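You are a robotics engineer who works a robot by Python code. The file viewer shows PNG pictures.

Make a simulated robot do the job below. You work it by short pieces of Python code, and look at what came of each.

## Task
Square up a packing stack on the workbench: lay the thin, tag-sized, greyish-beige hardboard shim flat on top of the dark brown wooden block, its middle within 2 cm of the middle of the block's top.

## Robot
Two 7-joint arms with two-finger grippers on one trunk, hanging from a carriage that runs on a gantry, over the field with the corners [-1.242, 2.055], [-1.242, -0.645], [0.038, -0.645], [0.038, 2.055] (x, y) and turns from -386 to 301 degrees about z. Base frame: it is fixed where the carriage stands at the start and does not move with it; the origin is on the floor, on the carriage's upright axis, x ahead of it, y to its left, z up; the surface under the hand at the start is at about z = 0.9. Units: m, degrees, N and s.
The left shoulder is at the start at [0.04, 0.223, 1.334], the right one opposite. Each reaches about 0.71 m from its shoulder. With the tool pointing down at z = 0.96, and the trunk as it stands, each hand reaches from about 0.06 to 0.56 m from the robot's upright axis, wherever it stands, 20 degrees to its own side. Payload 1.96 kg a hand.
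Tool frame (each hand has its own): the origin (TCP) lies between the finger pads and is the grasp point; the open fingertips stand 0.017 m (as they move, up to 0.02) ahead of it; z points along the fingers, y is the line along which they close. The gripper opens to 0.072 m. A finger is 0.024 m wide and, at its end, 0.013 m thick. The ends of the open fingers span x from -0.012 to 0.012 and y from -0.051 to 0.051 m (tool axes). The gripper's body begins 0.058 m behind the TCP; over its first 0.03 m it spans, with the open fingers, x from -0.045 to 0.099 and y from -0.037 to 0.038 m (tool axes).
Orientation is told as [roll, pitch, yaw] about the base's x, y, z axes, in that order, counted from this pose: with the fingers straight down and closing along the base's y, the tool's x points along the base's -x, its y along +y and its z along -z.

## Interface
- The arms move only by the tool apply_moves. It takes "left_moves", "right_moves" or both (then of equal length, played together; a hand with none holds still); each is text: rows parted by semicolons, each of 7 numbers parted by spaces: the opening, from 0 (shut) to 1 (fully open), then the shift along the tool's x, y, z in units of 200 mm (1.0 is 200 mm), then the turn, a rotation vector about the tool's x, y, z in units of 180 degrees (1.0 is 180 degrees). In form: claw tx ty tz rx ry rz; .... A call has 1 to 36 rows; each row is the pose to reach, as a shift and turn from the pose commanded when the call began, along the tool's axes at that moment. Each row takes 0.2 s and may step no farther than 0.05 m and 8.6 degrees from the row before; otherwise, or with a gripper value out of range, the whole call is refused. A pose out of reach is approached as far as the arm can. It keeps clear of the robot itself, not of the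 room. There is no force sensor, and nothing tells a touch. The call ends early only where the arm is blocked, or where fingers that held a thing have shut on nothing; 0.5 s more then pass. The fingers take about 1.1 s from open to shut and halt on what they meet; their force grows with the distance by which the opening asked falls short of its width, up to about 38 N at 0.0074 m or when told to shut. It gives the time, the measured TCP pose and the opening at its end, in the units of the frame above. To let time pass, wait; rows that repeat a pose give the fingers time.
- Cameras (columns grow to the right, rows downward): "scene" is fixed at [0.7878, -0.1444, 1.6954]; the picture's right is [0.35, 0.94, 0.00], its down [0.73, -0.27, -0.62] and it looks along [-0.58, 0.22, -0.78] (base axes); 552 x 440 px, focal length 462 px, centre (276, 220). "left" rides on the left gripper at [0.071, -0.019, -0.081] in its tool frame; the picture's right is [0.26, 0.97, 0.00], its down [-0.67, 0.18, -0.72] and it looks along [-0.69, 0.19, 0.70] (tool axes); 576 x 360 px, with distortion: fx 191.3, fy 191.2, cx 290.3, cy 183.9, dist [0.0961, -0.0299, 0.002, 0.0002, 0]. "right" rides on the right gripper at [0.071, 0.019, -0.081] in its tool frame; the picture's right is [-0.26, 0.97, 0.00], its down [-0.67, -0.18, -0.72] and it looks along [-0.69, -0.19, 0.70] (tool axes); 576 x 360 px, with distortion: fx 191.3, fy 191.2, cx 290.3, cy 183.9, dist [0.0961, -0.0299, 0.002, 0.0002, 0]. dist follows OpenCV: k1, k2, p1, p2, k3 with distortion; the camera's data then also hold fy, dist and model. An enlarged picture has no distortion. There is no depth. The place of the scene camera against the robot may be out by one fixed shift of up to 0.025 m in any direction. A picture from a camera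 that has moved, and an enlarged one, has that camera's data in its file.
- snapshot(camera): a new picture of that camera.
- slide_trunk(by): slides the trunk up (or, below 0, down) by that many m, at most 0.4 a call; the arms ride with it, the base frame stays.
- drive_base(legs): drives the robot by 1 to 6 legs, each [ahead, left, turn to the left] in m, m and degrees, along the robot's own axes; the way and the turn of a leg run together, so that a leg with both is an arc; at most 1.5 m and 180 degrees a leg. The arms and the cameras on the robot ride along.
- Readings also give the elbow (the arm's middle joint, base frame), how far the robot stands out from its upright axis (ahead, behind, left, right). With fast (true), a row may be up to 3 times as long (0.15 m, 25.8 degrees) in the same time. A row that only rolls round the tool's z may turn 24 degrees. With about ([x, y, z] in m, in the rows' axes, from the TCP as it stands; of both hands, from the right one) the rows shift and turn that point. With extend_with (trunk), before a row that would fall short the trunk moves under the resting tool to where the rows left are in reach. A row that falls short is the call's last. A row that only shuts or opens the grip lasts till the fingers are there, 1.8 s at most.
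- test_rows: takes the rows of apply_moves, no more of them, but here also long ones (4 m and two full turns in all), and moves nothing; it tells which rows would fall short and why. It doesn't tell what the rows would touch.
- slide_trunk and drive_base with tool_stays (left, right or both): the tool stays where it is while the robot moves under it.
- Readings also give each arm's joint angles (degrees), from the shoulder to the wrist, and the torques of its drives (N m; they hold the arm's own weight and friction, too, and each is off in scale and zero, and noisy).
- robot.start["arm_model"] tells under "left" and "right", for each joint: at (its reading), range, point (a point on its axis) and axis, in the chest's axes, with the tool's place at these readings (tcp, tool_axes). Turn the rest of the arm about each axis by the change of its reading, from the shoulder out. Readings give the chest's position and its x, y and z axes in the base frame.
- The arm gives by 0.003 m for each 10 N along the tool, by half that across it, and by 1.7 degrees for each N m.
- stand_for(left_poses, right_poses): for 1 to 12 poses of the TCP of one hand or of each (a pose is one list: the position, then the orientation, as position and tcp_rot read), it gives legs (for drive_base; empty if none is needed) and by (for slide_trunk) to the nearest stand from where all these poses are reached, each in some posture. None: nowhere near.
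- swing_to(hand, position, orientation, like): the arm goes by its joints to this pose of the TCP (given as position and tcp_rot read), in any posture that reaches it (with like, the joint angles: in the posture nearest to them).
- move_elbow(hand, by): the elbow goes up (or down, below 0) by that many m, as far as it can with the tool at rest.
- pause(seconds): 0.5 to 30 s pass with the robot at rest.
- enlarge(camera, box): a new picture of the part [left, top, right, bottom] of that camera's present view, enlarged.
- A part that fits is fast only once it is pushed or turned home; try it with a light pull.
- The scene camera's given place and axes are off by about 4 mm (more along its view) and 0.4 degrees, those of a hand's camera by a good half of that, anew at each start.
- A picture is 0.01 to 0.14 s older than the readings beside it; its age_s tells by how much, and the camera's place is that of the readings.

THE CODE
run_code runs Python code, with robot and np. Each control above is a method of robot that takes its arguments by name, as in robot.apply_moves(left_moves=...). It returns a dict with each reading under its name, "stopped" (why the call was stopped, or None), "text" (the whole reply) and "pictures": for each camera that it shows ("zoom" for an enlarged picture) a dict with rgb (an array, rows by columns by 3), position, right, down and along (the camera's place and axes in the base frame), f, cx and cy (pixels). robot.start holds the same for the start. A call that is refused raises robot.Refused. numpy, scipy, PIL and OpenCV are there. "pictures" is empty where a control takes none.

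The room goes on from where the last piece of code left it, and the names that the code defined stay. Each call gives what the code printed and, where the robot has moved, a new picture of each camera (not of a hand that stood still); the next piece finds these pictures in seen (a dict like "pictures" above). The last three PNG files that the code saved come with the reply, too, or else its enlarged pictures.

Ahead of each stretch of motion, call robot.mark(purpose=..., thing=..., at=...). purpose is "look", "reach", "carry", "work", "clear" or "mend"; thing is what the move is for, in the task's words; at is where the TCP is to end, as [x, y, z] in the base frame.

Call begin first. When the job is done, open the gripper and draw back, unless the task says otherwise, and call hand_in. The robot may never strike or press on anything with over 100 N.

Request:
begin()

```text
The code runs in /workdir/runs/start0.
time: 0.0
left_position: [0.4296, 0.3509, 1.2202]
left_tcp_rot: [0.0, 0.0, 0.0]
left_opening: 0.0722
left_joint angles: [146.2, 10.3, -15.3, 90.7, -0.2, -54.1, -18.2]
left_joint torques: [10.71, -3.08, 0.2, -5.25, -0.09, 0.03, -0.04]
left_elbow: [0.204, 0.2754, 1.5325]
right_position: [0.2662, -0.3389, 1.0911]
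right_tcp_rot: [-0.1, 0.0, -0.1]
right_opening: 0.0722
right_joint angles: [150.9, 26.8, -15.3, 133.1, 14.8, -10.3, -29.9]
right_joint torques: [9.71, -2.98, 1.5, -2.09, -0.07, -0.16, 0.0]
right_elbow: [0.1747, -0.3495, 1.5226]
trunk travel left (down, up): [-0.657, 0.183]
robot x, y, heading: [-0.0011, 0.0026, -0.1]
stands out: [0.475, 0.094, 0.403, 0.41]
chest position: [0.0001, -0.0008, 1.3345]
chest axes: [[1.0, 0.0, 0.0], [0.0, 1.0, 0.0], [0.0, 0.0, 1.0]]
at 0 s; pictures: scene, right, left
```

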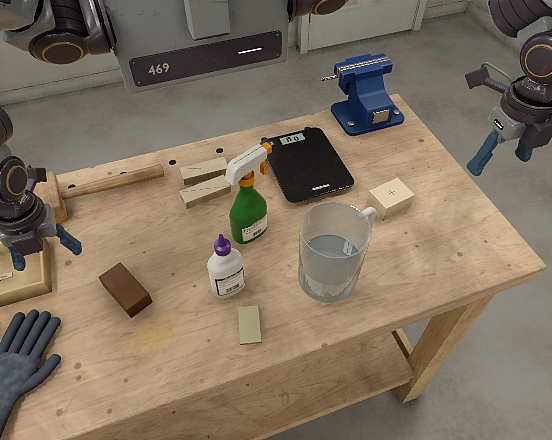

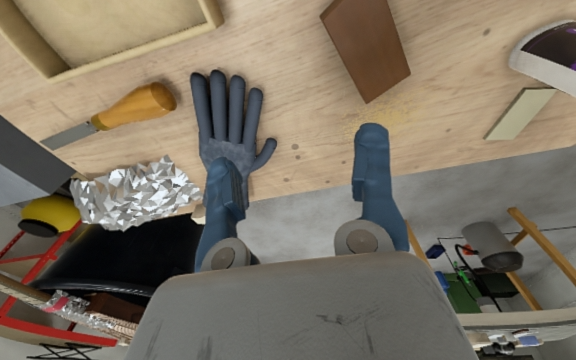

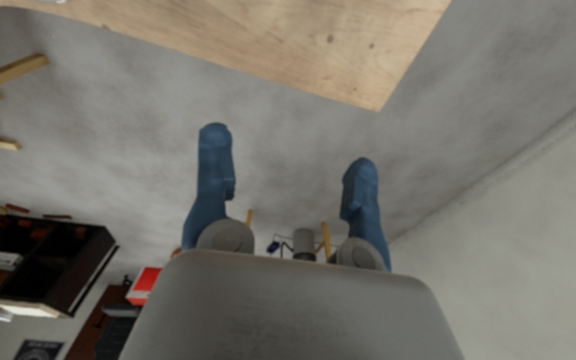

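```python
from PIL import Image
print(robot.start.keys())
for k,p in robot.start['pictures'].items():
    print(k,{a:b for a,b in p.items() if a!='rgb'})
print(robot.start['arm_model'])
z1=robot.enlarge(camera='scene',box=[205,280,295,360])
z2=robot.enlarge(camera='scene',box=[80,250,175,330])
z3=robot.enlarge(camera='scene',box=[150,130,300,260])
for z in (z1,z2,z3): print({a:b for a,b in z['pictures']['zoom'].items() if a!='rgb'}, z['pictures']['zoom']['rgb'].shape)
```

```text
dict_keys(['stopped', 'text', 'time', 'left_position', 'left_tcp_rot', 'left_opening', 'left_joint angles', 'left_joint torques', 'left_elbow', 'right_position', 'right_tcp_rot', 'right_opening', 'right_joint angles', 'right_joint torques', 'right_elbow', 'trunk travel left (down, up)', 'robot x, y, heading', 'stands out', 'chest position', 'chest axes', 'pictures', 'arm_model'])
scene {'position': array([ 0.7878, -0.1444,  1.6954]), 'right': array([0.3492, 0.9371, 0.    ]), 'down': array([ 0.7324, -0.2729, -0.6238]), 'along': array([-0.5845,  0.2178, -0.7816]), 'f': 461.5, 'cx': 276.0, 'cy': 220.0, 'age_s': 0.135}
right {'position': array([ 0.1937, -0.3201,  1.1722]), 'right': array([2.594e-01, 9.657e-01, 8.000e-04]), 'down': array([ 0.6743, -0.1818,  0.7157]), 'along': array([ 0.6913, -0.1851, -0.6984]), 'f': 191.3, 'cx': 290.3, 'cy': 183.9, 'fy': 191.2, 'dist': array([ 0.0961, -0.0299,  0.002 ,  0.0002,  0.    ]), 'model': 'radial', 'age_s': 0.121}
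left {'position': array([0.3583, 0.3314, 1.3024]), 'right': array([-2.613e-01,  9.653e-01, -2.000e-04]), 'down': array([0.675 , 0.1828, 0.7148]), 'along': array([ 0.6899,  0.1867, -0.6993]), 'f': 191.3, 'cx': 290.3, 'cy': 183.9, 'fy': 191.2, 'dist': array([ 0.0961, -0.0299,  0.002 ,  0.0002,  0.    ]), 'model': 'radial', 'age_s': 0.13}
{'left': {'at': [146.21, 10.34, -15.26, 90.71, -0.24, -54.14, -18.17], 'range': [[-66.0, 170.0], [-23.0, 147.0], [-147.0, 147.0], [2.0, 144.0], [-84.0, 84.0], [-115.0, 115.0], [-172.0, 172.0]], 'point': [[0.04, 0.1579, 0.0], [0.04, 0.2227, 0.0], [0.0828, 0.2367, 0.0639], [0.2041, 0.2766, 0.1971], [0.3764, 0.3341, 0.1001], [0.4298, 0.3516, 0.0594], [0.4298, 0.3516, 0.0044]], 'axis': [[0.0, -1.0, 0.0], [-0.8311, 0.0, 0.5562], [-0.5471, -0.1794, -0.8176], [-0.315, 0.9491, 0.0025], [0.5567, 0.1826, 0.8104], [0.3118, -0.9502, 0.0], [0.0001, 0.0, 1.0]], 'slides': [False, False, False, False, False, False, False], 'tcp': [0.4298, 0.3516, -0.1136], 'tool_axes': [[-1.0, 0.0001, 0.0001], [0.0001, 1.0, 0.0], [-0.0001, 0.0, -1.0]]}, 'right': {'at': [150.87, 26.78, -15.31, 133.08, 14.76, -10.25, -29.9], 'range': [[-66.0, 170.0], [-23.0, 147.0], [-147.0, 147.0], [2.0, 144.0], [-84.0, 84.0], [-115.0, 115.0], [-172.0, 172.0]], 'point': [[0.04, -0.1579, 0.0], [0.04, -0.2227, 0.0], [0.074, -0.2579, 0.061], [0.175, -0.3466, 0.1873], [0.2551, -0.3326, -0.0018], [0.2658, -0.3387, -0.0702], [0.2658, -0.3387, -0.1252]], 'axis': [[0.0, -1.0, 0.0], [0.8735, 0.0, -0.4868], [0.4346, -0.4506, 0.7798], [0.4422, 0.861, 0.2511], [-0.8533, 0.4901, -0.1779], [-0.498, -0.8672, -0.0005], [0.0002, 0.0004, -1.0]], 'slides': [False, False, False, False, False, False, False], 'tcp': [0.2658, -0.3386, -0.2432], 'tool_axes': [[-1.0, -0.0006, -0.0002], [-0.0006, 1.0, 0.0004], [0.0002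, 0.0004, -1.0]]}}
{'position': array([ 0.7878, -0.1444,  1.6954]), 'right': array([0.3492, 0.9371, 0.    ]), 'down': array([ 0.7324, -0.2729, -0.6238]), 'along': array([-0.5845,  0.2178, -0.7816]), 'f': 2538.4, 'cx': 419.0, 'cy': -330.0, 'age_s': 0.135} (440, 552, 3)
{'position': array([ 0.7878, -0.1444,  1.6954]), 'right': array([0.3492, 0.9371, 0.    ]), 'down': array([ 0.7324, -0.2729, -0.6238]), 'along': array([-0.5845,  0.2178, -0.7816]), 'f': 2538.4, 'cx': 1092.8, 'cy': -165.0, 'age_s': 0.135} (440, 552, 3)
{'position': array([ 0.7878, -0.1444,  1.6954]), 'right': array([0.3492, 0.9371, 0.    ]), 'down': array([ 0.7324, -0.2729, -0.6238]), 'along': array([-0.5845,  0.2178, -0.7816]), 'f': 1562.1, 'cx': 448.6, 'cy': 304.6, 'age_s': 0.135} (440, 552, 3)
at 0 s; pictures: 002_zoom.png, 003_zoom.png, 004_zoom.png
```

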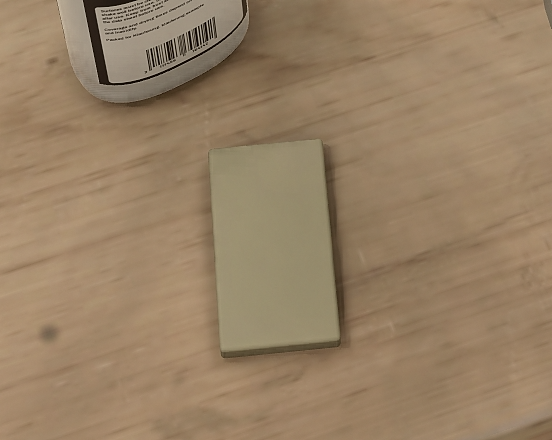

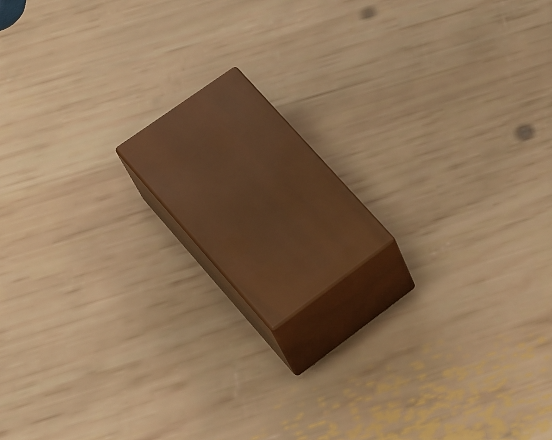

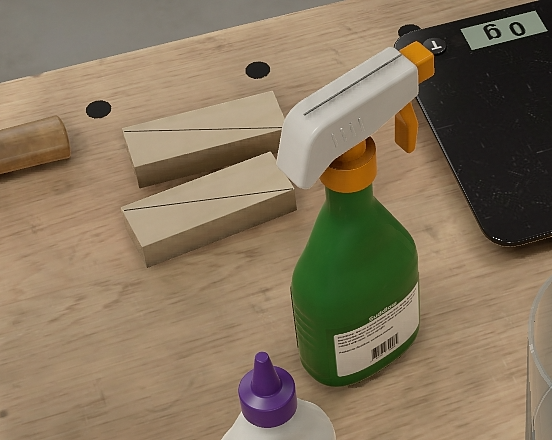

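```python
z4=robot.enlarge(camera='right',box=[470,70,570,155])
z5=robot.enlarge(camera='right',box=[300,0,440,115])
z6=robot.enlarge(camera='scene',box=[180,210,390,360])
for z in (z4,z5): print({a:b for a,b in z['pictures']['zoom'].items() if a!='rgb'}, z['pictures']['zoom']['rgb'].shape)
```

```text
{'position': array([ 0.1937, -0.3201,  1.1722]), 'right': array([2.594e-01, 9.657e-01, 8.000e-04]), 'down': array([ 0.6743, -0.1818,  0.7157]), 'along': array([ 0.6913, -0.1851, -0.6984]), 'f': 853.2, 'cx': -672.8, 'cy': 480.6, 'age_s': 0.121} (358, 576, 3)
{'position': array([ 0.1937, -0.3201,  1.1722]), 'right': array([2.594e-01, 9.657e-01, 8.000e-04]), 'down': array([ 0.6743, -0.1818,  0.7157]), 'along': array([ 0.6913, -0.1851, -0.6984]), 'f': 630.6, 'cx': 37.9, 'cy': 575.3, 'age_s': 0.121} (358, 576, 3)
at 0 s; pictures: 005_zoom.png, 006_zoom.png, 007_zoom.png
```

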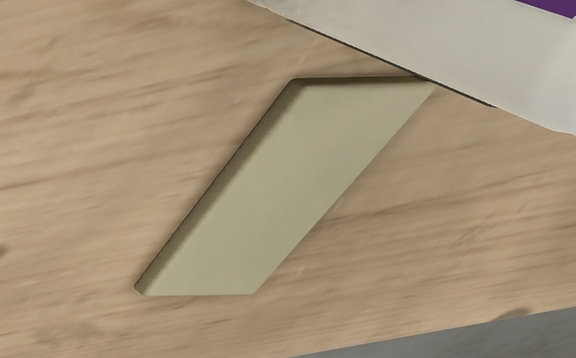

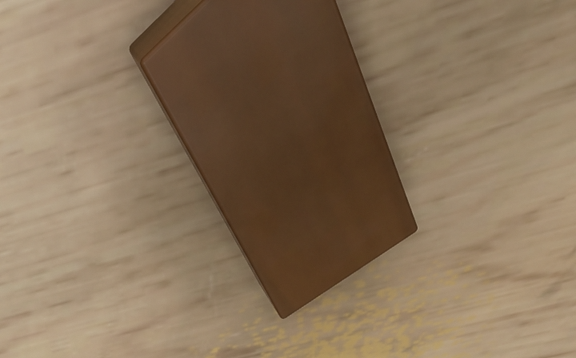

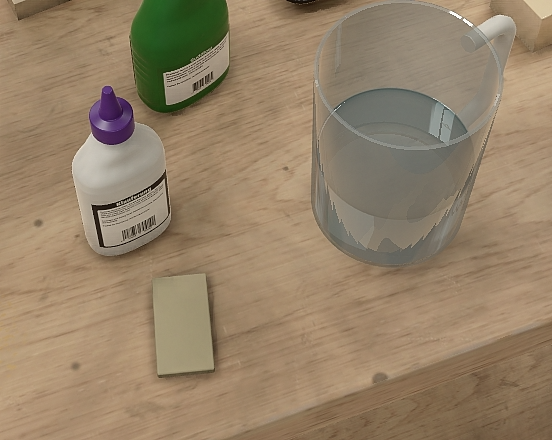

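```python
import cv2
def ray(p,u,v):
    if 'dist' in p and p.get('dist') is not None:
        K=np.array([[p['f'],0,p['cx']],[0,p.get('fy',p['f']),p['cy']],[0,0,1]])
        x,y=cv2.undistortPointsIter(np.array([[[u,v]]],float),K,np.array(p['dist']),None,None,(3,100,1e-9))[0,0]
    else:
        x=(u-p['cx'])/p['f'];y=(v-p['cy'])/p['f']
    d=p['along']+x*p['right']+y*p['down']
    return np.array(p['position']),d/np.linalg.norm(d)
def onz(p,u,v,z):
    o,d=ray(p,u,v);return o+d*(z-o[2])/d[2]
def tri(*obs):
    A=np.zeros((3,3));b=np.zeros(3);rs=[]
    for p,u,v in obs:
        o,d=ray(p,u,v);M=np.eye(3)-np.outer(d,d);A+=M;b+=M@o;rs.append((o,M))
    X=np.linalg.solve(A,b)
    return X,[round(float(np.linalg.norm(M@(X-o))),4) for o,M in rs]
def proj(p,X):
    d=np.array(X)-p['position'];z=d@p['along'];x=d@p['right']/z;y=d@p['down']/z
    if 'dist' in p and p.get('dist') is not None:
        k1,k2,p1,p2,k3=p['dist'];r=x*x+y*y;s=1+k1*r+k2*r*r+k3*r**3
        x,y=x*s+2*p1*x*y+p2*(r+2*x*x),y*s+p1*(r+2*y*y)+2*p2*x*y
    return np.array([p['cx']+p['f']*x,p['cy']+p.get('fy',p['f'])*y])
np.set_printoptions(precision=4,suppress=True)
Z=lambda z:z['pictures']['zoom']
S=robot.start['pictures']['scene'];R0=robot.start['pictures']['right'];L0=robot.start['pictures']['left']
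print('shim')
for a,b in [((209,150),(297,85)),((321,139),(437,83)),((340,340),(255,294)),((220,352),(146,295))]:
    print(tri((Z(z1),*a),(Z(z4),*b)),onz(Z(z1),*a,0.905),onz(Z(z4),*b,0.905))
print('block')
for a,b in [((116,150),(141,63)),((394,238),(417,231)),((274,331),(283,319))]:
    print(tri((Z(z2),*a),(Z(z5),*b)))
print('knots')
print(tri((Z(z1),49,333),(Z(z4),0,251)))
print('corner',tri((S,547,267),(L0,379,111)))
for z in (0.92,0.93,0.94,0.95):
    print(z,[onz(Z(z2),*a,z) for a in [(116,150),(236,67),(394,238),(274,331)]])
print([onz(Z(z2),*a,0.9) for a in [(415,287),(297,376)]])
print('glue',onz(Z(z6),103,254,0.9),onz(Z(z6),170,224,0.9),'jug',onz(Z(z6),385,265,.9),onz(Z(z6),314,210,.9))
```

```text
shim
(array([ 0.369 , -0.0646,  0.9055]), [0.0025, 0.0025]) [ 0.3705 -0.0665  0.905 ] [ 0.3685 -0.0613  0.905 ]
(array([ 0.3785, -0.0265,  0.907 ]), [0.0033, 0.0033]) [ 0.3801 -0.0288  0.905 ] [ 0.3789 -0.0205  0.905 ]
(array([ 0.4505, -0.0441,  0.9076]), [0.0039, 0.0039]) [ 0.452 -0.047  0.905] [ 0.4521 -0.037   0.905 ]
(array([ 0.4408, -0.0821,  0.9076]), [0.004, 0.004]) [ 0.4421 -0.0853  0.905 ] [ 0.4422 -0.0755  0.905 ]
block
(array([ 0.2292, -0.2994,  0.9323]), [0.002, 0.002])
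(array([ 0.299 , -0.2145,  0.9348]), [0.0024, 0.0024])
(array([ 0.3196, -0.2585,  0.9333]), [0.0023, 0.0023])
knots
(array([ 0.4123, -0.1331,  0.901 ]), [0.0034, 0.0034])
corner (array([0.4959, 0.5683, 0.8853]), [0.0024, 0.0024])
0.92 [array([ 0.2209, -0.3039,  0.92  ]), array([ 0.2003, -0.2585,  0.92  ]), array([ 0.2909, -0.2179,  0.92  ]), array([ 0.3123, -0.2627,  0.92  ])]
0.93 [array([ 0.2282, -0.3018,  0.93  ]), array([ 0.2078, -0.2571,  0.93  ]), array([ 0.2973, -0.217 ,  0.93  ]), array([ 0.3184, -0.2611,  0.93  ])]
0.94 [array([ 0.2356, -0.2998,  0.94  ]), array([ 0.2154, -0.2556,  0.94  ]), array([ 0.3037, -0.216 ,  0.94  ]), array([ 0.3246, -0.2596,  0.94  ])]
0.95 [array([ 0.2429, -0.2977,  0.95  ]), array([ 0.223 , -0.2541,  0.95  ]), array([ 0.3101, -0.2151,  0.95  ]), array([ 0.3307, -0.2581,  0.95  ])]
[array([ 0.3001, -0.2166,  0.9   ]), array([ 0.32  , -0.2611,  0.9   ])]
glue [ 0.336  -0.0938  0.9   ] [ 0.3291 -0.0395  0.9   ] jug [0.4171 0.0977 0.9   ] [0.3556 0.0666 0.9   ]
at 0 s; pictures: none, as the robot has not moved
```

```python
z7=robot.enlarge(camera='scene',box=[430,30,552,190])
z8=robot.enlarge(camera='scene',box=[180,225,280,305])
z9=robot.enlarge(camera='right',box=[476,0,576,110])
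```

```text
at 0 s; pictures: 008_zoom.png, 009_zoom.png, 010_zoom.png
```

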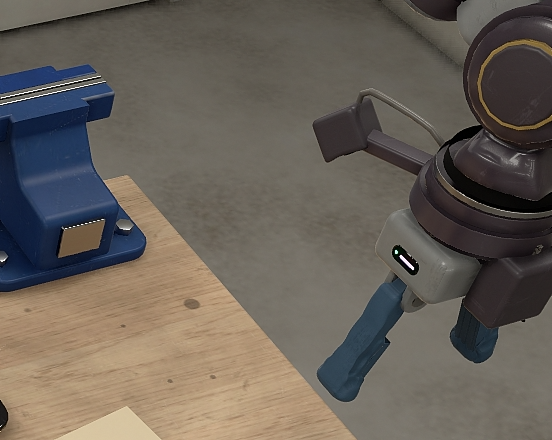

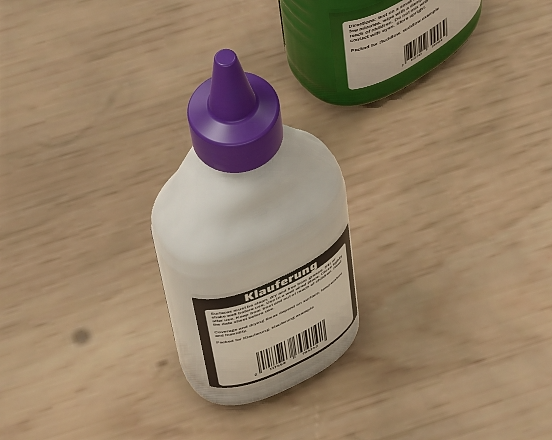

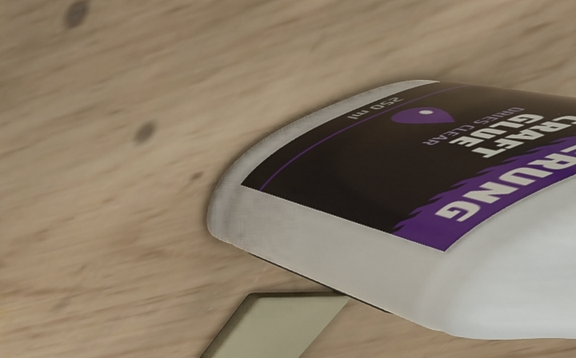

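```python
print('front base',[onz(Z(z8),*a,0.9) for a in [(192,388),(222,406),(280,396),(335,365),(357,335)]])
print('back base',[onz(Z(z9),*a,0.9) for a in [(215,238),(206,210),(225,165),(280,122)]])
for z in (1.0,1.02,1.04,1.06,1.08): print('tip',onz(Z(z8),224,56,z),'cap',onz(Z(z8),234,112,z))
print('spray base',[onz(Z(z3),*a,0.9) for a in [(310,375),(340,387),(385,372),(418,340)]])
for z in (1.08,1.1,1.12,1.14,1.16): print('spray top',onz(Z(z3),350,92,z),onz(Z(z3),287,135,z),onz(Z(z3),420,45,z))
print('jug base',[onz(Z(z6),*a,0.9) for a in [(320,228),(385,265),(440,246),(460,215)]])
for z in (1.02,1.04,1.06,1.08): print('jug rim',[onz(Z(z6),*a,z) for a in [(314,75),(410,150),(502,75),(405,1)]])
```

```text
front base [array([ 0.3279, -0.1005,  0.9   ]), array([ 0.3385, -0.0926,  0.9   ]), array([ 0.3419, -0.0722,  0.9   ]), array([ 0.3367, -0.0502,  0.9   ]), array([ 0.3278, -0.039 ,  0.9   ])]
back base [array([ 0.3393, -0.0844,  0.9   ]), array([ 0.3264, -0.0929,  0.9   ]), array([ 0.3106, -0.093 ,  0.9   ]), array([ 0.3003, -0.08  ,  0.9   ])]
tip [ 0.2656 -0.061   1.    ] cap [ 0.2893 -0.0644  1.    ]
tip [ 0.2806 -0.0634  1.02  ] cap [ 0.3037 -0.0667  1.02  ]
tip [ 0.2956 -0.0658  1.04  ] cap [ 0.318 -0.069  1.04 ]
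tip [ 0.3106 -0.0682  1.06  ] cap [ 0.3323 -0.0713  1.06  ]
tip [ 0.3257 -0.0706  1.08  ] cap [ 0.3467 -0.0736  1.08  ]
spray base [array([ 0.2156, -0.0242,  0.9   ]), array([ 0.231 , -0.0094,  0.9   ]), array([0.2299, 0.0207, 0.9   ]), array([0.2133, 0.0488, 0.9   ])]
spray top [0.164  0.0285 1.08  ] [ 0.1842 -0.0147  1.08  ] [0.1409 0.0789 1.08  ]
spray top [0.1843 0.0229 1.1   ] [ 0.2039 -0.0189  1.1   ] [0.1619 0.0716 1.1   ]
spray top [0.2045 0.0173 1.12  ] [ 0.2235 -0.0231  1.12  ] [0.183  0.0644 1.12  ]
spray top [0.2248 0.0117 1.14  ] [ 0.2431 -0.0273  1.14  ] [0.204  0.0571 1.14  ]
spray top [0.2451 0.0061 1.16  ] [ 0.2627 -0.0315  1.16  ] [0.225  0.0499 1.16  ]
jug base [array([0.3717, 0.0649, 0.9   ]), array([0.4171, 0.0977, 0.9   ]), array([0.417 , 0.1425, 0.9   ]), array([0.3983, 0.1684, 0.9   ])]
jug rim [array([0.3196, 0.0762, 1.02  ]), array([0.4003, 0.1124, 1.02  ]), array([0.3655, 0.1996, 1.02  ]), array([0.2795, 0.1649, 1.02  ])]
jug rim [array([0.3334, 0.0697, 1.04  ]), array([0.4118, 0.1048, 1.04  ]), array([0.378 , 0.1894, 1.04  ]), array([0.2946, 0.1557, 1.04  ])]
jug rim [array([0.3473, 0.0631, 1.06  ]), array([0.4232, 0.0972, 1.06  ]), array([0.3905, 0.1792, 1.06  ]), array([0.3096, 0.1465, 1.06  ])]
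jug rim [array([0.3612, 0.0566, 1.08  ]), array([0.4347, 0.0896, 1.08  ]), array([0.403, 0.169, 1.08 ]), array([0.3247, 0.1374, 1.08  ])]
at 0 s; pictures: none, as the robot has not moved
```

```python
from scipy.spatial.transform import Rotation as Rot, Slerp
D0=np.diag([-1.,1,-1])
def Rof(rpy): return Rot.from_euler('xyz',rpy,degrees=True).as_matrix()@D0
cur={'p':np.array(robot.start['right_position']),'R':Rof(robot.start['right_tcp_rot']),'g':1.0}
def rows(poses):
    out=[]
    for g,p,R in poses:
        t=cur['R'].T@(np.array(p)-cur['p'])/0.2
        r=Rot.from_matrix(cur['R'].T@R).as_rotvec()/np.pi
        out.append(' '.join('%.5f'%v for v in [g,*t,*r]))
    return '; '.join(out)
def line(p,R,g,n,via=None):
    sl=Slerp([0,1],Rot.from_matrix([cur['R'],R]));out=[]
    pts=[cur['p']]+[np.array(v,float) for v in (via or [])]+[np.array(p,float)]
    for i in range(1,n+1):
        t=i/n;s=t*t*(3-2*t)
        q=pts
        while len(q)>1:q=[a+(b-a)*s for a,b in zip(q[:-1],q[1:])]
        out.append((cur['g']+(g-cur['g'])*s,q[0],sl(s).as_matrix()))
    return out
def go(poses):
    r=robot.apply_moves(right_moves=rows(poses))
    cur['g'],cur['p'],cur['R']=poses[-1]
    for k in ['stopped','time','right_position','right_tcp_rot','right_opening','right_joint angles','right_joint torques','right_elbow','chest position']: print(k,r[k])
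    return r
P=line([0.432,-0.057,1.02],Rof([0,10,-14]),0.85,12)
print(robot.test_rows(right_moves=rows(P+[(0.85,[0.428,-0.056,0.92],Rof([0,10,-14])),(0.85,[0.43,-0.08,1.0],Rof([0,10,-14])),(0.85,[0.28,-0.25,0.96],Rof([0,10,24.5]))]))['text'])
z10=robot.enlarge(camera='right',box=[180,100,420,270])
z11=robot.enlarge(camera='scene',box=[0,200,100,280])
```

```text
every row is in reach
at 0 s; pictures: scene, 012_zoom.png, 013_zoom.png
```

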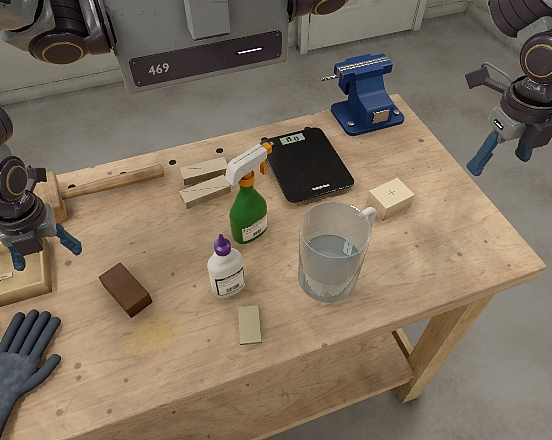

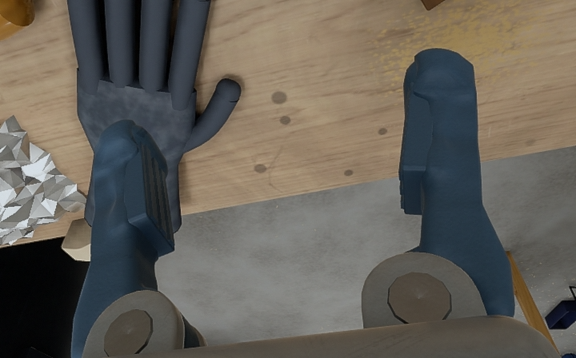

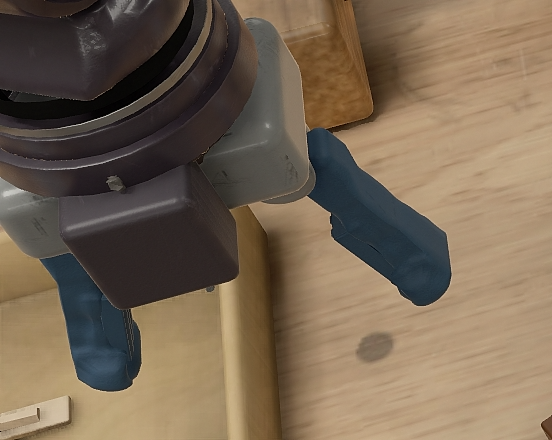

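```python
robot.mark(purpose='reach',thing='greyish-beige hardboard shim',at=[0.434,-0.057,1.005])
r=go(line([0.434,-0.057,1.005],Rof([0,11,-14]),0.85,14,via=[[0.42,-0.13,1.08]]))
```

```text
stopped None
time 3.3
right_position [0.4344, -0.056, 1.0055]
right_tcp_rot [0.1, 11.0, -13.8]
right_opening 0.0607
right_joint angles [102.1, -11.9, 23.1, 63.0, 21.0, -47.3, 17.4]
right_joint torques [17.44, 0.46, 2.0, -5.27, -0.27, -0.25, -0.02]
right_elbow [0.2926, -0.1593, 1.3612]
chest position [0.0001, -0.0008, 1.3345]
at 3 s; pictures: scene, right
```

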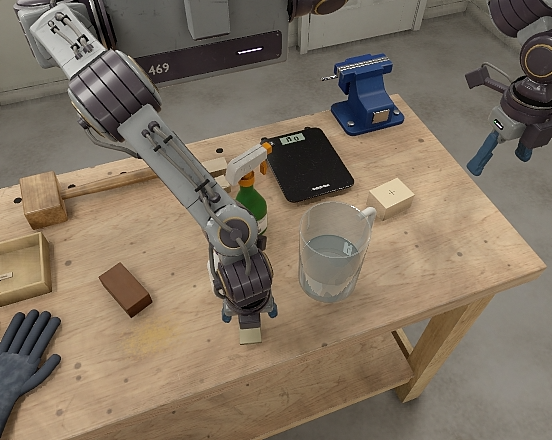

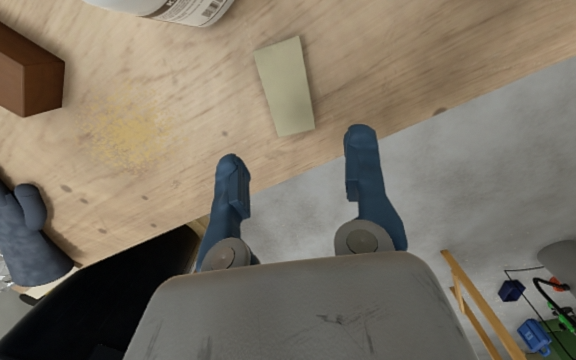

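```python
R1=seen['right'];S1=seen['scene']
a1=robot.enlarge(camera='right',box=[200,25,370,150])
a2=robot.enlarge(camera='right',box=[0,0,250,140])
a3=robot.enlarge(camera='scene',box=[200,275,300,355])
```

```text
at 3 s; pictures: 017_zoom.png, 018_zoom.png, 019_zoom.png
```

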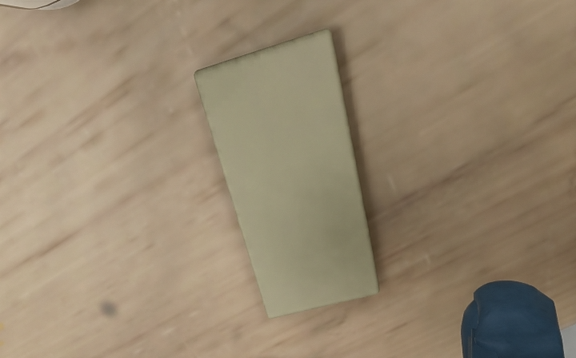

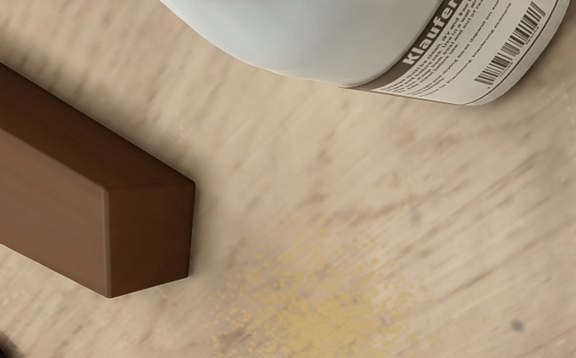

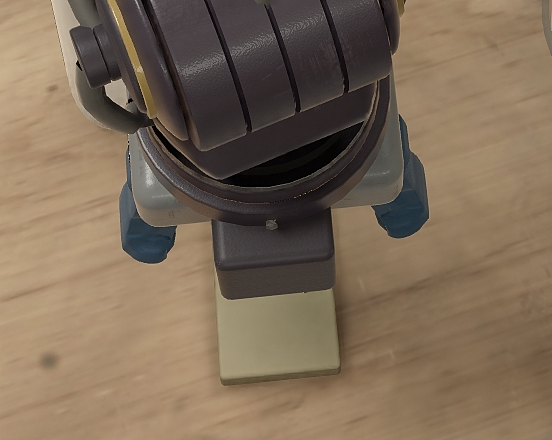

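```python
for s,b,c in [((209,150),(297,85),(195,74)),((321,139),(437,83),(330,30)),((340,340),(255,294),(378,293)),((220,352),(146,295),(269,318))]:
    print(tri((Z(a1),*c),(Z(z4),*b)),tri((Z(a1),*c),(Z(z1),*s)),onz(Z(a1),*c,0.906))
print('knot',tri((Z(a1),108,309),(Z(z4),0,251)),tri((Z(a1),108,309),(Z(z1),49,333)))
print('block',tri((Z(a2),106,189),(Z(z5),417,231)),tri((Z(a2),109,298),(Z(z5),283,319)))
print('block s',tri((Z(a2),106,189),(Z(z2),394,238)),tri((Z(a2),109,298),(Z(z2),274,331)))
print('block base',tri((Z(a2),195,181),(Z(z2),415,287)),tri((Z(a2),189,276),(Z(z2),297,376)))
print('glue base',[onz(Z(a2),*a,0.903) for a in [(485,104),(520,80),(550,40),(570,3)]])
```

```text
(array([ 0.3689, -0.0614,  0.9049]), [0.0004, 0.0004]) (array([ 0.3678, -0.0644,  0.8978]), [0.0017, 0.0017]) [ 0.3693 -0.0614  0.906 ]
(array([ 0.3782, -0.0233,  0.907 ]), [0.0008, 0.0008]) (array([ 0.378 , -0.0259,  0.8998]), [0.0022, 0.0022]) [ 0.3788 -0.0237  0.906 ]
(array([ 0.4485, -0.0417,  0.9093]), [0.0005, 0.0005]) (array([ 0.4511, -0.0446,  0.9016]), [0.0021, 0.0021]) [ 0.4501 -0.0422  0.906 ]
(array([ 0.4395, -0.0786,  0.9084]), [0.0004, 0.0004]) (array([ 0.4412, -0.083 ,  0.9005]), [0.0021, 0.0021]) [ 0.4405 -0.0795  0.906 ]
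knot (array([ 0.4114, -0.1302,  0.9016]), [0.0005, 0.0005]) (array([ 0.4121, -0.1352,  0.8946]), [0.0011, 0.0011])
block (array([ 0.2985, -0.2118,  0.934 ]), [0.0001, 0.0001]) (array([ 0.3184, -0.2564,  0.9339]), [0.0001, 0.0001])
block s (array([ 0.2962, -0.2171,  0.929 ]), [0.0004, 0.0004]) (array([ 0.3176, -0.2613,  0.93  ]), [0.0007, 0.0007])
block base (array([ 0.2961, -0.2172,  0.8942]), [0.0004, 0.0004]) (array([ 0.3169, -0.2618,  0.8948]), [0.0, 0.0])
glue base [array([ 0.3395, -0.0847,  0.903 ]), array([ 0.3405, -0.0688,  0.903 ]), array([ 0.3373, -0.0528,  0.903 ]), array([ 0.3333, -0.0414,  0.903 ])]
at 3 s; pictures: none, as the robot has not moved
```

```python
from scipy.optimize import least_squares
Rt0=Rof(robot.start['right_tcp_rot']);Rt1=Rof(r['right_tcp_rot'])
# name, level, obs[(pic,toolR or None,u,v)]
pts=[]
for i,(s,b,c) in enumerate([((209,150),(297,85),(195,74)),((321,139),(437,83),(330,30)),((340,340),(255,294),(378,293)),((220,352),(146,295),(269,318))]):
    pts.append(('s%d'%i,1,[(Z(z1),None,*s),(Z(z4),Rt0,*b),(Z(a1),Rt1,*c)]))
pts+= [('knot',0,[(Z(z1),None,49,333),(Z(z4),Rt0,0,251),(Z(a1),Rt1,108,309)]),
('b0',2,[(Z(z2),None,116,150),(Z(z5),Rt0,141,63)]),
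('b1',2,[(Z(z2),None,236,67)]),
('b2',2,[(Z(z2),None,394,238),(Z(z5),Rt0,417,231),(Z(a2),Rt1,106,189)]),
('b3',2,[(Z(z2),None,274,331),(Z(z5),Rt0,283,319),(Z(a2),Rt1,109,298)]),
('bb2',0,[(Z(z2),None,415,287),(Z(a2),Rt1,195,181)]),
('bb3',0,[(Z(z2),None,297,376),(Z(a2),Rt1,189,276)]),
('k2',0,[(Z(z8),None,81,336),(Z(z9),Rt0,145,131)]),
('k3',0,[(Z(z2),None,367,13),(Z(z9),Rt0,76,14)]),
('sb3',0,[(Z(z1),None,222,358),(Z(z4),Rt0,134,288)]),
]
def adj(p,Rt,x):
    q=dict(p)
    if Rt is None: t=x[0:3];w=x[3:6]
    else: t=Rt@x[6:9];w=Rt@x[9:12]
    M=Rot.from_rotvec(w).as_matrix();q['position']=p['position']+t
    for k in ('right','down','along'): q[k]=M@p[k]
    return q
def fit(pts):
    x0=np.r_[np.zeros(12),0.9,0.906,0.934,0.94]
    for n,l,o in pts: x0=np.r_[x0,onz(o[0][0],o[0][2],o[0][3],x0[12+l])[:2]]
    def res(x):
        e=[x[0:3]/0.012,x[3:6]/np.radians(.3),x[6:9]/0.0015,x[9:12]/np.radians(.2),[(x[15]-0.94)/1.]]
        for i,(n,l,o) in enumerate(pts):
            X=np.r_[x[16+2*i:18+2*i],x[12+l]]
            for p,Rt,u,v in o:
                oo,d=ray(adj(p,Rt,x),u,v);e.append(np.cross(d,X-oo)/0.0006)
        return np.concatenate(e)
    s=least_squares(res,x0);x=s.x;sd=np.sqrt(np.diag(np.linalg.inv(s.jac.T@s.jac)))
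    print('cost',s.cost,'scene',x[:3],np.degrees(x[3:6]),'hand',x[6:9],np.degrees(x[9:12]),'z',x[12:16],sd[12:16])
    return x,{n:np.r_[x[16+2*i:18+2*i],x[12+l]] for i,(n,l,o) in enumerate(pts)}
X,Q=fit(pts)
for pre in 'sb':
    c=np.array([Q[pre+str(i)] for i in range(4)]);d=(c[2]+c[3]-c[0]-c[1])/2;w=(c[1]+c[2]-c[0]-c[3])/2
    print(pre,c.mean(0),np.linalg.norm(d),np.linalg.norm(w),np.degrees(np.arctan2(d[1],d[0])))
```

```text
cost 2178.0572980302272 scene [-0.0559  0.0098 -0.0374] [ 0.6956 -2.6365  0.9599] hand [-0.0072 -0.0002 -0.0013] [-0.7991 -1.955  -0.5154] z [0.9203 0.923  0.9333 0.94  ] [0.0015 0.0016 0.0015 1.    ]
s [ 0.4203 -0.0503  0.923 ] 0.06903334061562073 0.03649010845049425 -13.308742366582976
b [ 0.2839 -0.2434  0.9333] 0.091338337110488 0.048637409583781245 23.986091027333117
at 3 s; pictures: none, as the robot has not moved
```

```python
for n,l,o in pts:
    if len(o)>1: print(n,tri(*[(p,u,v) for p,_,u,v in o]))
pts=[p for p in pts if p[0]!='k3']
X,Q=fit(pts)
for pre in 'sb':
    c=np.array([Q[pre+str(i)] for i in range(4)]);d=(c[2]+c[3]-c[0]-c[1])/2;w=(c[1]+c[2]-c[0]-c[3])/2
    print(pre,c.mean(0),np.linalg.norm(d),np.linalg.norm(w),np.degrees(np.arctan2(d[1],d[0])))
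```

```text
s0 (array([ 0.3691, -0.0633,  0.9044]), [0.0032, 0.002, 0.0015])
s1 (array([ 0.3787, -0.0253,  0.9062]), [0.004, 0.0028, 0.0015])
s2 (array([ 0.4504, -0.0433,  0.9068]), [0.0044, 0.0034, 0.0012])
s3 (array([ 0.4408, -0.081 ,  0.9064]), [0.0047, 0.0035, 0.0015])
knot (array([ 0.4123, -0.1324,  0.9   ]), [0.0038, 0.0031, 0.001])
b0 (array([ 0.2292, -0.2994,  0.9323]), [0.002, 0.002])
b2 (array([ 0.2985, -0.2139,  0.9334]), [0.0029, 0.0021, 0.0012])
b3 (array([ 0.3189, -0.2583,  0.9329]), [0.0027, 0.0021, 0.0011])
bb2 (array([ 0.2961, -0.2172,  0.8942]), [0.0004, 0.0004])
bb3 (array([ 0.3169, -0.2618,  0.8948]), [0.0, 0.0])
k2 (array([ 0.2915, -0.1301,  0.9002]), [0.0028, 0.0028])
k3 (array([ 0.2336, -0.2048,  0.9732]), [0.0003, 0.0003])
sb3 (array([ 0.441 , -0.0822,  0.9022]), [0.0035, 0.0035])
cost 11.962978469136662 scene [-0.0001  0.0056  0.0051] [-0.0844  0.0176  0.115 ] hand [ 0.0001 -0.0003  0.0002] [0.2099 0.252  0.1648] z [0.8996 0.9049 0.934  0.94  ] [0.0016 0.0016 0.0015 1.    ]
s [ 0.4083 -0.0526  0.9049] 0.07397945257292587 0.03938199335453273 -13.976755780023314
b [ 0.2618 -0.2561  0.934 ] 0.09869000003946737 0.049101802235692736 24.299177030649766
at 3 s; pictures: none, as the robot has not moved
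```

```python
robot.mark(purpose='reach',thing='greyish-beige hardboard shim',at=[0.426,-0.057,0.9205])
r2=go(line([0.426,-0.057,0.9205],Rof([0,11,-14]),0.78,8))
```

```text
stopped None
time 5.3
right_position [0.4249, -0.0563, 0.9217]
right_tcp_rot [0.1, 11.0, -13.8]
right_opening 0.058
right_joint angles [85.1, -14.9, 17.2, 47.9, 18.6, -45.5, 16.4]
right_joint torques [17.18, -0.48, 1.12, -5.08, -0.23, -0.24, -0.05]
right_elbow [0.2885, -0.1481, 1.2867]
chest position [0.0001, -0.0008, 1.3345]
at 5 s; pictures: scene, right
```

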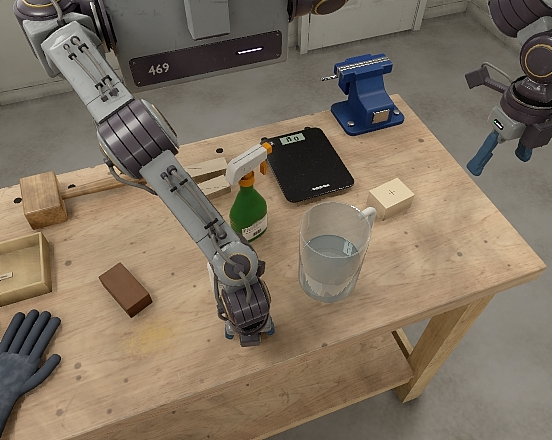

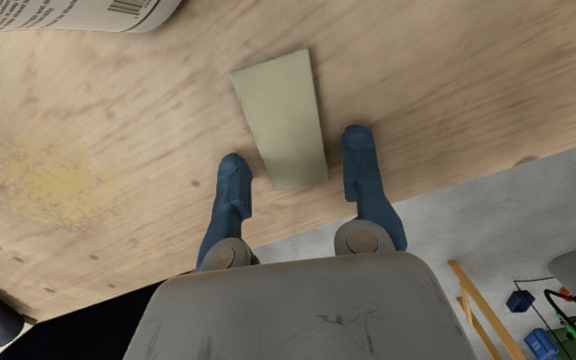

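```python
R2=seen['right']
b1=robot.enlarge(camera='right',box=[180,40,400,200])
b2=robot.enlarge(camera='scene',box=[200,285,300,365])
```

```text
at 5 s; pictures: 022_zoom.png, 023_zoom.png
```

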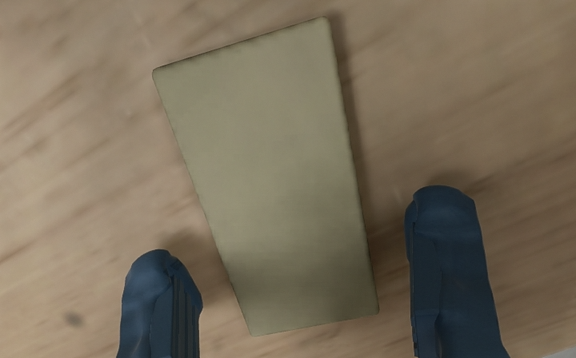

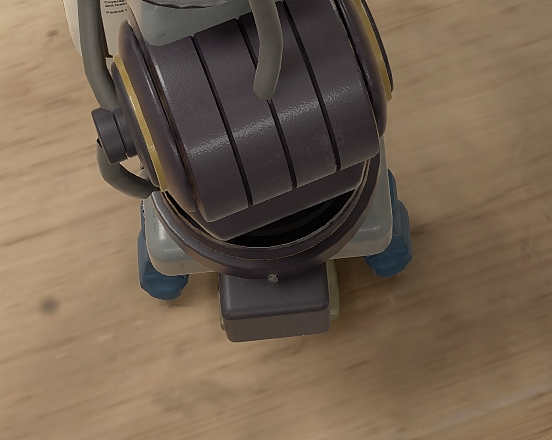

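```python
Rt2=Rof(r2['right_tcp_rot'])
for i,uv in enumerate([(152,72),(327,18),(379,313),(251,337),(73,320)]):
    pts[i][2].append((Z(b1),Rt2,*uv))
X,Q=fit(pts)
for pre in 'sb':
    c=np.array([Q[pre+str(i)] for i in range(4)]);d=(c[2]+c[3]-c[0]-c[1])/2;w=(c[1]+c[2]-c[0]-c[3])/2
    print(pre,c.mean(0),np.linalg.norm(d),np.linalg.norm(w),np.degrees(np.arctan2(d[1],d[0])))
for i in range(4): print(Rt2.T@(Q['s%d'%i]-r2['right_position']))
from PIL import ImageDraw
im=Image.fromarray(Z(b1)['rgb']).resize((1152,716));d=ImageDraw.Draw(im)
for sg in (-1,1):
    c=[tuple(2*proj(adj(Z(b1),Rt2,X),np.array(r2['right_position'])+Rt2@np.array([x,sg*y,0.0185]))) for x,y in [(-.012,.03),(.012,.03),(.012,.043),(-.012,.043),(-.012,.03)]]
    d.line(c,fill='red')
im.save('o.png')
```

```text
cost 13.760318166943724 scene [0.0003 0.0051 0.0044] [-0.0542  0.0281  0.114 ] hand [-0.0004 -0.0003  0.0002] [0.2185 0.1474 0.1608] z [0.9001 0.9055 0.9341 0.94  ] [0.0015 0.0016 0.0015 1.    ]
s [ 0.4091 -0.0529  0.9055] 0.0739332234045289 0.03933925468036875 -14.079585066359872
b [ 0.2627 -0.2562  0.9341] 0.09864581578246005 0.049094877252239114 24.302513521307183
[ 0.0491 -0.02    0.026 ]
[0.0489 0.0194 0.026 ]
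[-0.0237  0.019   0.0119]
[-0.0234 -0.0203  0.0119]
at 5 s; pictures: o.png
```

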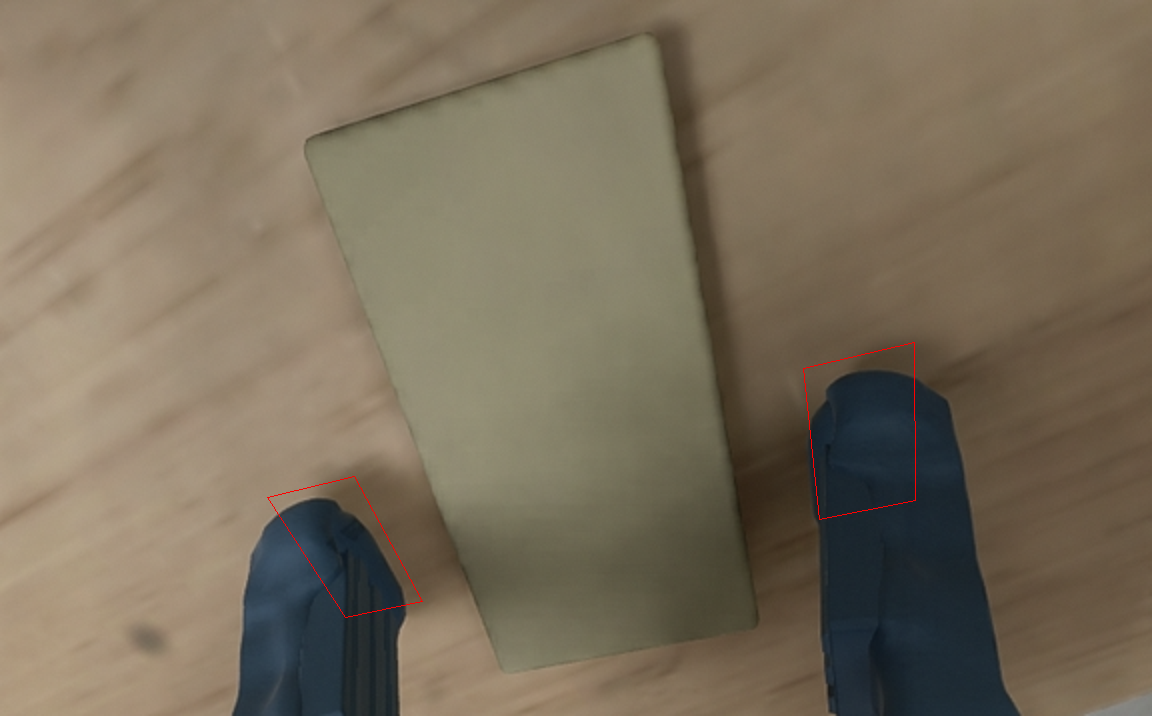

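```python
robot.mark(purpose='reach',thing='greyish-beige hardboard shim',at=[0.426,-0.0572,0.9185])
Rg=Rof([0,11,-14]);pg=np.array([0.426,-0.0572,0.9185])
r3=go([(0.7,pg,Rg),(0.40,pg,Rg)])
c1=robot.enlarge(camera='right',box=[180,40,400,200])
```

```text
stopped None
time 6.4
right_position [0.4256, -0.0584, 0.9203]
right_tcp_rot [0.0, 10.8, -13.9]
right_opening 0.0399
right_joint angles [84.9, -15.0, 16.9, 47.4, 18.7, -45.7, 16.4]
right_joint torques [15.55, -0.43, 2.07, -3.93, -0.73, 0.08, -0.08]
right_elbow [0.2861, -0.1479, 1.2847]
chest position [0.0002, -0.0011, 1.3345]
at 6 s; pictures: scene, right, 025_zoom.png
```

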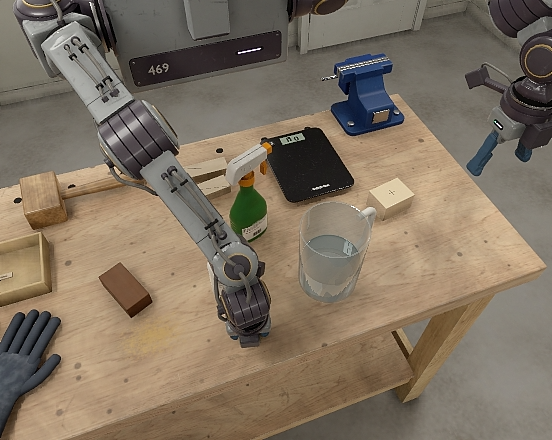

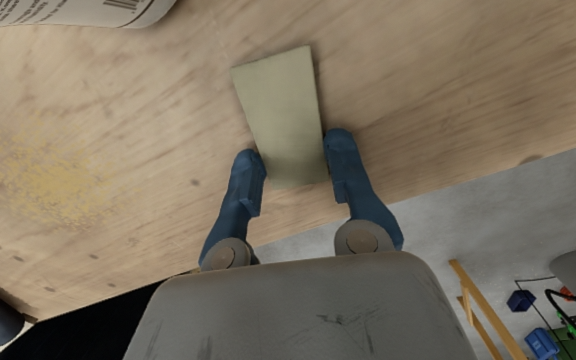

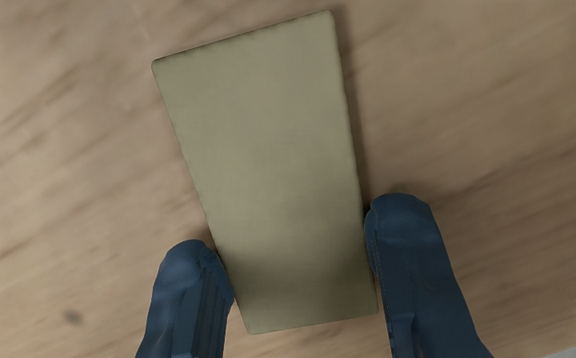

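```python
robot.mark(purpose='carry',thing='greyish-beige hardboard shim',at=[0.437,-0.062,0.965])
r4=go(line([0.437,-0.062,0.965],Rg,0.40,5,via=[[0.426,-0.0572,0.945]]))
c2=robot.enlarge(camera='right',box=[180,40,400,200])
```

```text
stopped None
time 7.9
right_position [0.4351, -0.0611, 0.9655]
right_tcp_rot [0.3, 11.0, -13.9]
right_opening 0.0399
right_joint angles [94.0, -12.8, 19.6, 55.4, 19.3, -46.8, 16.3]
right_joint torques [18.49, 0.11, 1.62, -5.17, -0.08, -0.37, 0.0]
right_elbow [0.291, -0.1566, 1.3258]
chest position [0.0001, -0.0008, 1.3345]
at 8 s; pictures: scene, right, 028_zoom.png
```

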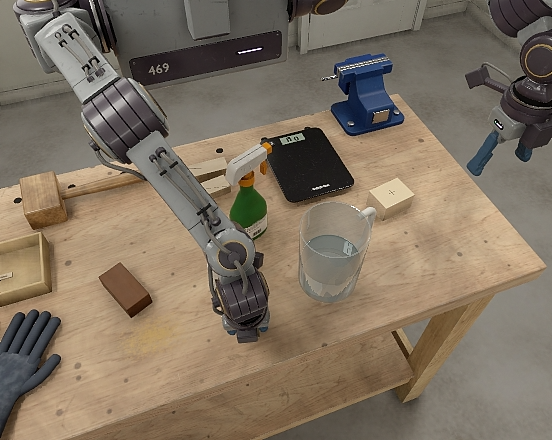

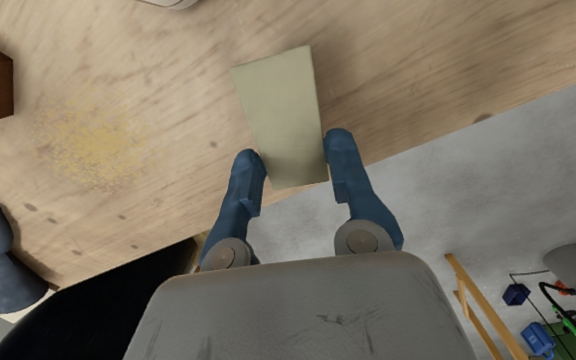

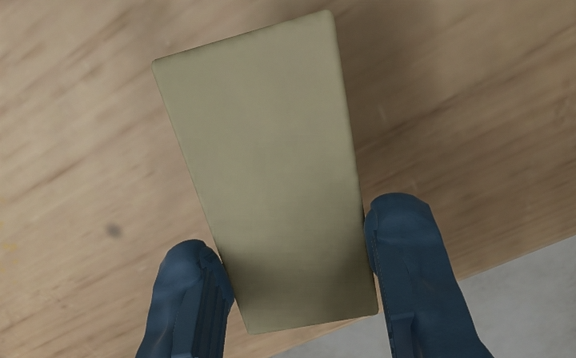

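```python
Rt3=Rof(r3['right_tcp_rot'])
cs=np.array([onz(adj(Z(c1),Rt3,X),*uv,X[13]) for uv in [(151,64),(331,10),(378,313),(247,335)]])
print(cs,cs.mean(0))
cs_t=(cs-np.array(r3['right_position']))@Rt3;ct=cs_t.mean(0);print(cs_t,ct)
Rp=Rof([0,10.8,24.4]);bc=np.array([Q['b%d'%i] for i in range(4)]).mean(0)
pp=bc+[0,0,X[13]-X[12]]-Rp@ct;print(pp)
P=line(pp+[0,0,0.018],Rp,0.40,15,via=[[0.45,-0.12,1.03],[0.42,-0.25,1.03],pp+[0,0,0.06]])
body=np.array([[x,y,z] for x in (0.045,0.07,0.099) for y in (-0.037,0,0.02,0.04) for z in (-0.058,-0.088,-0.12)]+list(cs_t))
for g,p,R in P:
    w=p+body@R.T;rad=np.hypot(w[:,0]-0.319,w[:,1]+0.065)
    d=np.minimum(np.hypot(np.maximum(rad-0.034,0),np.maximum(w[:,2]-1.02,0)),np.hypot(np.maximum(rad-0.016,0),np.maximum(w[:,2]-1.08,0)))
    print(p,round(d.min(),3))
print(robot.test_rows(right_moves=rows(P))['text'])
```

```text
[[ 0.3684 -0.0609  0.9055]
 [ 0.3785 -0.023   0.9055]
 [ 0.4502 -0.0424  0.9055]
 [ 0.4398 -0.0811  0.9055]] [ 0.4092 -0.0518  0.9055]
[[ 0.0512 -0.0162  0.0248]
 [ 0.0505  0.0231  0.0247]
 [-0.0224  0.0214  0.0108]
 [-0.0216 -0.0186  0.0109]] [0.0144 0.0024 0.0178]
[ 0.2796 -0.2512  0.9543]
[ 0.4376 -0.065   0.9682] 0.015
[ 0.4389 -0.0742  0.9767] 0.021
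[ 0.4394 -0.0899  0.988 ] 0.021
[ 0.437  -0.112   0.9996] 0.022
[ 0.4299 -0.1387  1.0094] 0.024
[ 0.4165 -0.1672  1.0159] 0.048
[ 0.3966 -0.1942  1.0185] 0.077
[ 0.3719 -0.2167  1.0174] 0.101
[ 0.3451 -0.2331  1.0128] 0.115
[ 0.3202 -0.2433  1.0057] 0.119
[ 0.3004 -0.2485  0.9971] 0.123
[ 0.2877 -0.2505  0.9881] 0.126
[ 0.2815 -0.2511  0.9801] 0.127
[ 0.2798 -0.2512  0.9744] 0.127
[ 0.2796 -0.2512  0.9723] 0.127
every row is in reach
at 8 s; pictures: scene
```

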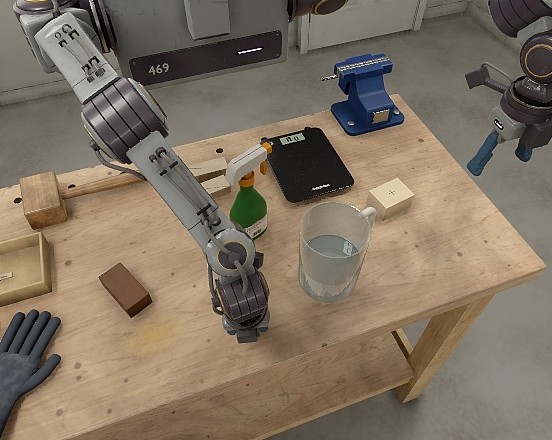

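```python
robot.mark(purpose='carry',thing='greyish-beige hardboard shim',at=[float(v) for v in pp+[0,0,0.018]])
r5=go(line(pp+[0,0,0.018],Rp,0.40,15,via=[[0.46,-0.11,1.04],[0.42,-0.25,1.03],pp+[0,0,0.06]]))
d1=robot.enlarge(camera='right',box=[170,20,410,210])
```

```text
stopped None
time 11.3
right_position [0.2792, -0.2509, 0.973]
right_tcp_rot [0.0, 10.7, 24.4]
right_opening 0.0399
right_joint angles [114.5, 4.3, 1.7, 116.0, 8.3, -7.9, -27.8]
right_joint torques [13.22, -0.23, 0.04, -0.51, 0.19, -0.24, -0.05]
right_elbow [0.2889, -0.2439, 1.4165]
chest position [0.0001, -0.0008, 1.3347]
at 11 s; pictures: scene, right, 033_zoom.png
```

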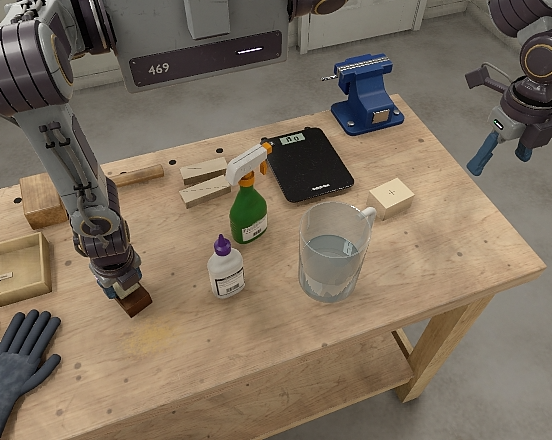

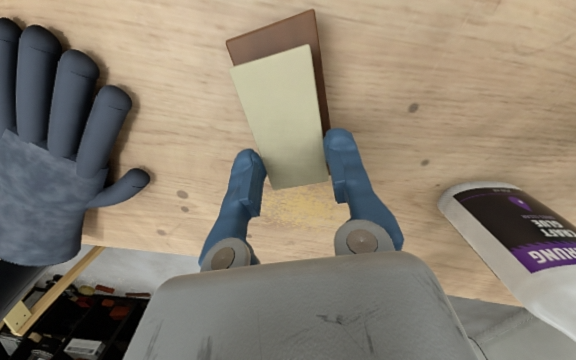

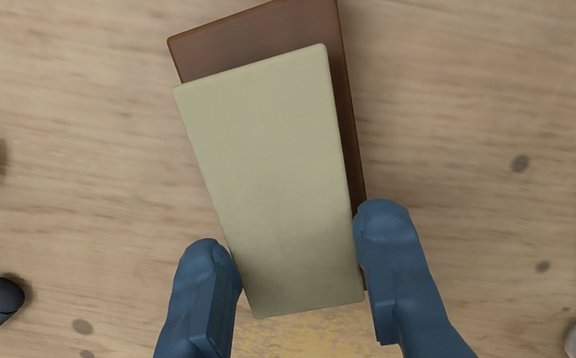

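```python
Rt5=Rof(r5['right_tcp_rot'])
d2=robot.enlarge(camera='right',box=[170,0,410,200]);pa=adj(Z(d2),Rt5,X)
im=Image.fromarray(Z(d2)['rgb']).resize((1152,716));d=ImageDraw.Draw(im)
d.line([tuple(2*proj(pa,Q['b%d'%(i%4)])) for i in range(5)],fill='red')
d.line([tuple(2*proj(pa,np.array(r5['right_position'])+Rt5@cs_t[i%4])) for i in range(5)],fill='blue')
im.save('o.png')
```

```text
at 11 s; pictures: o.png
```

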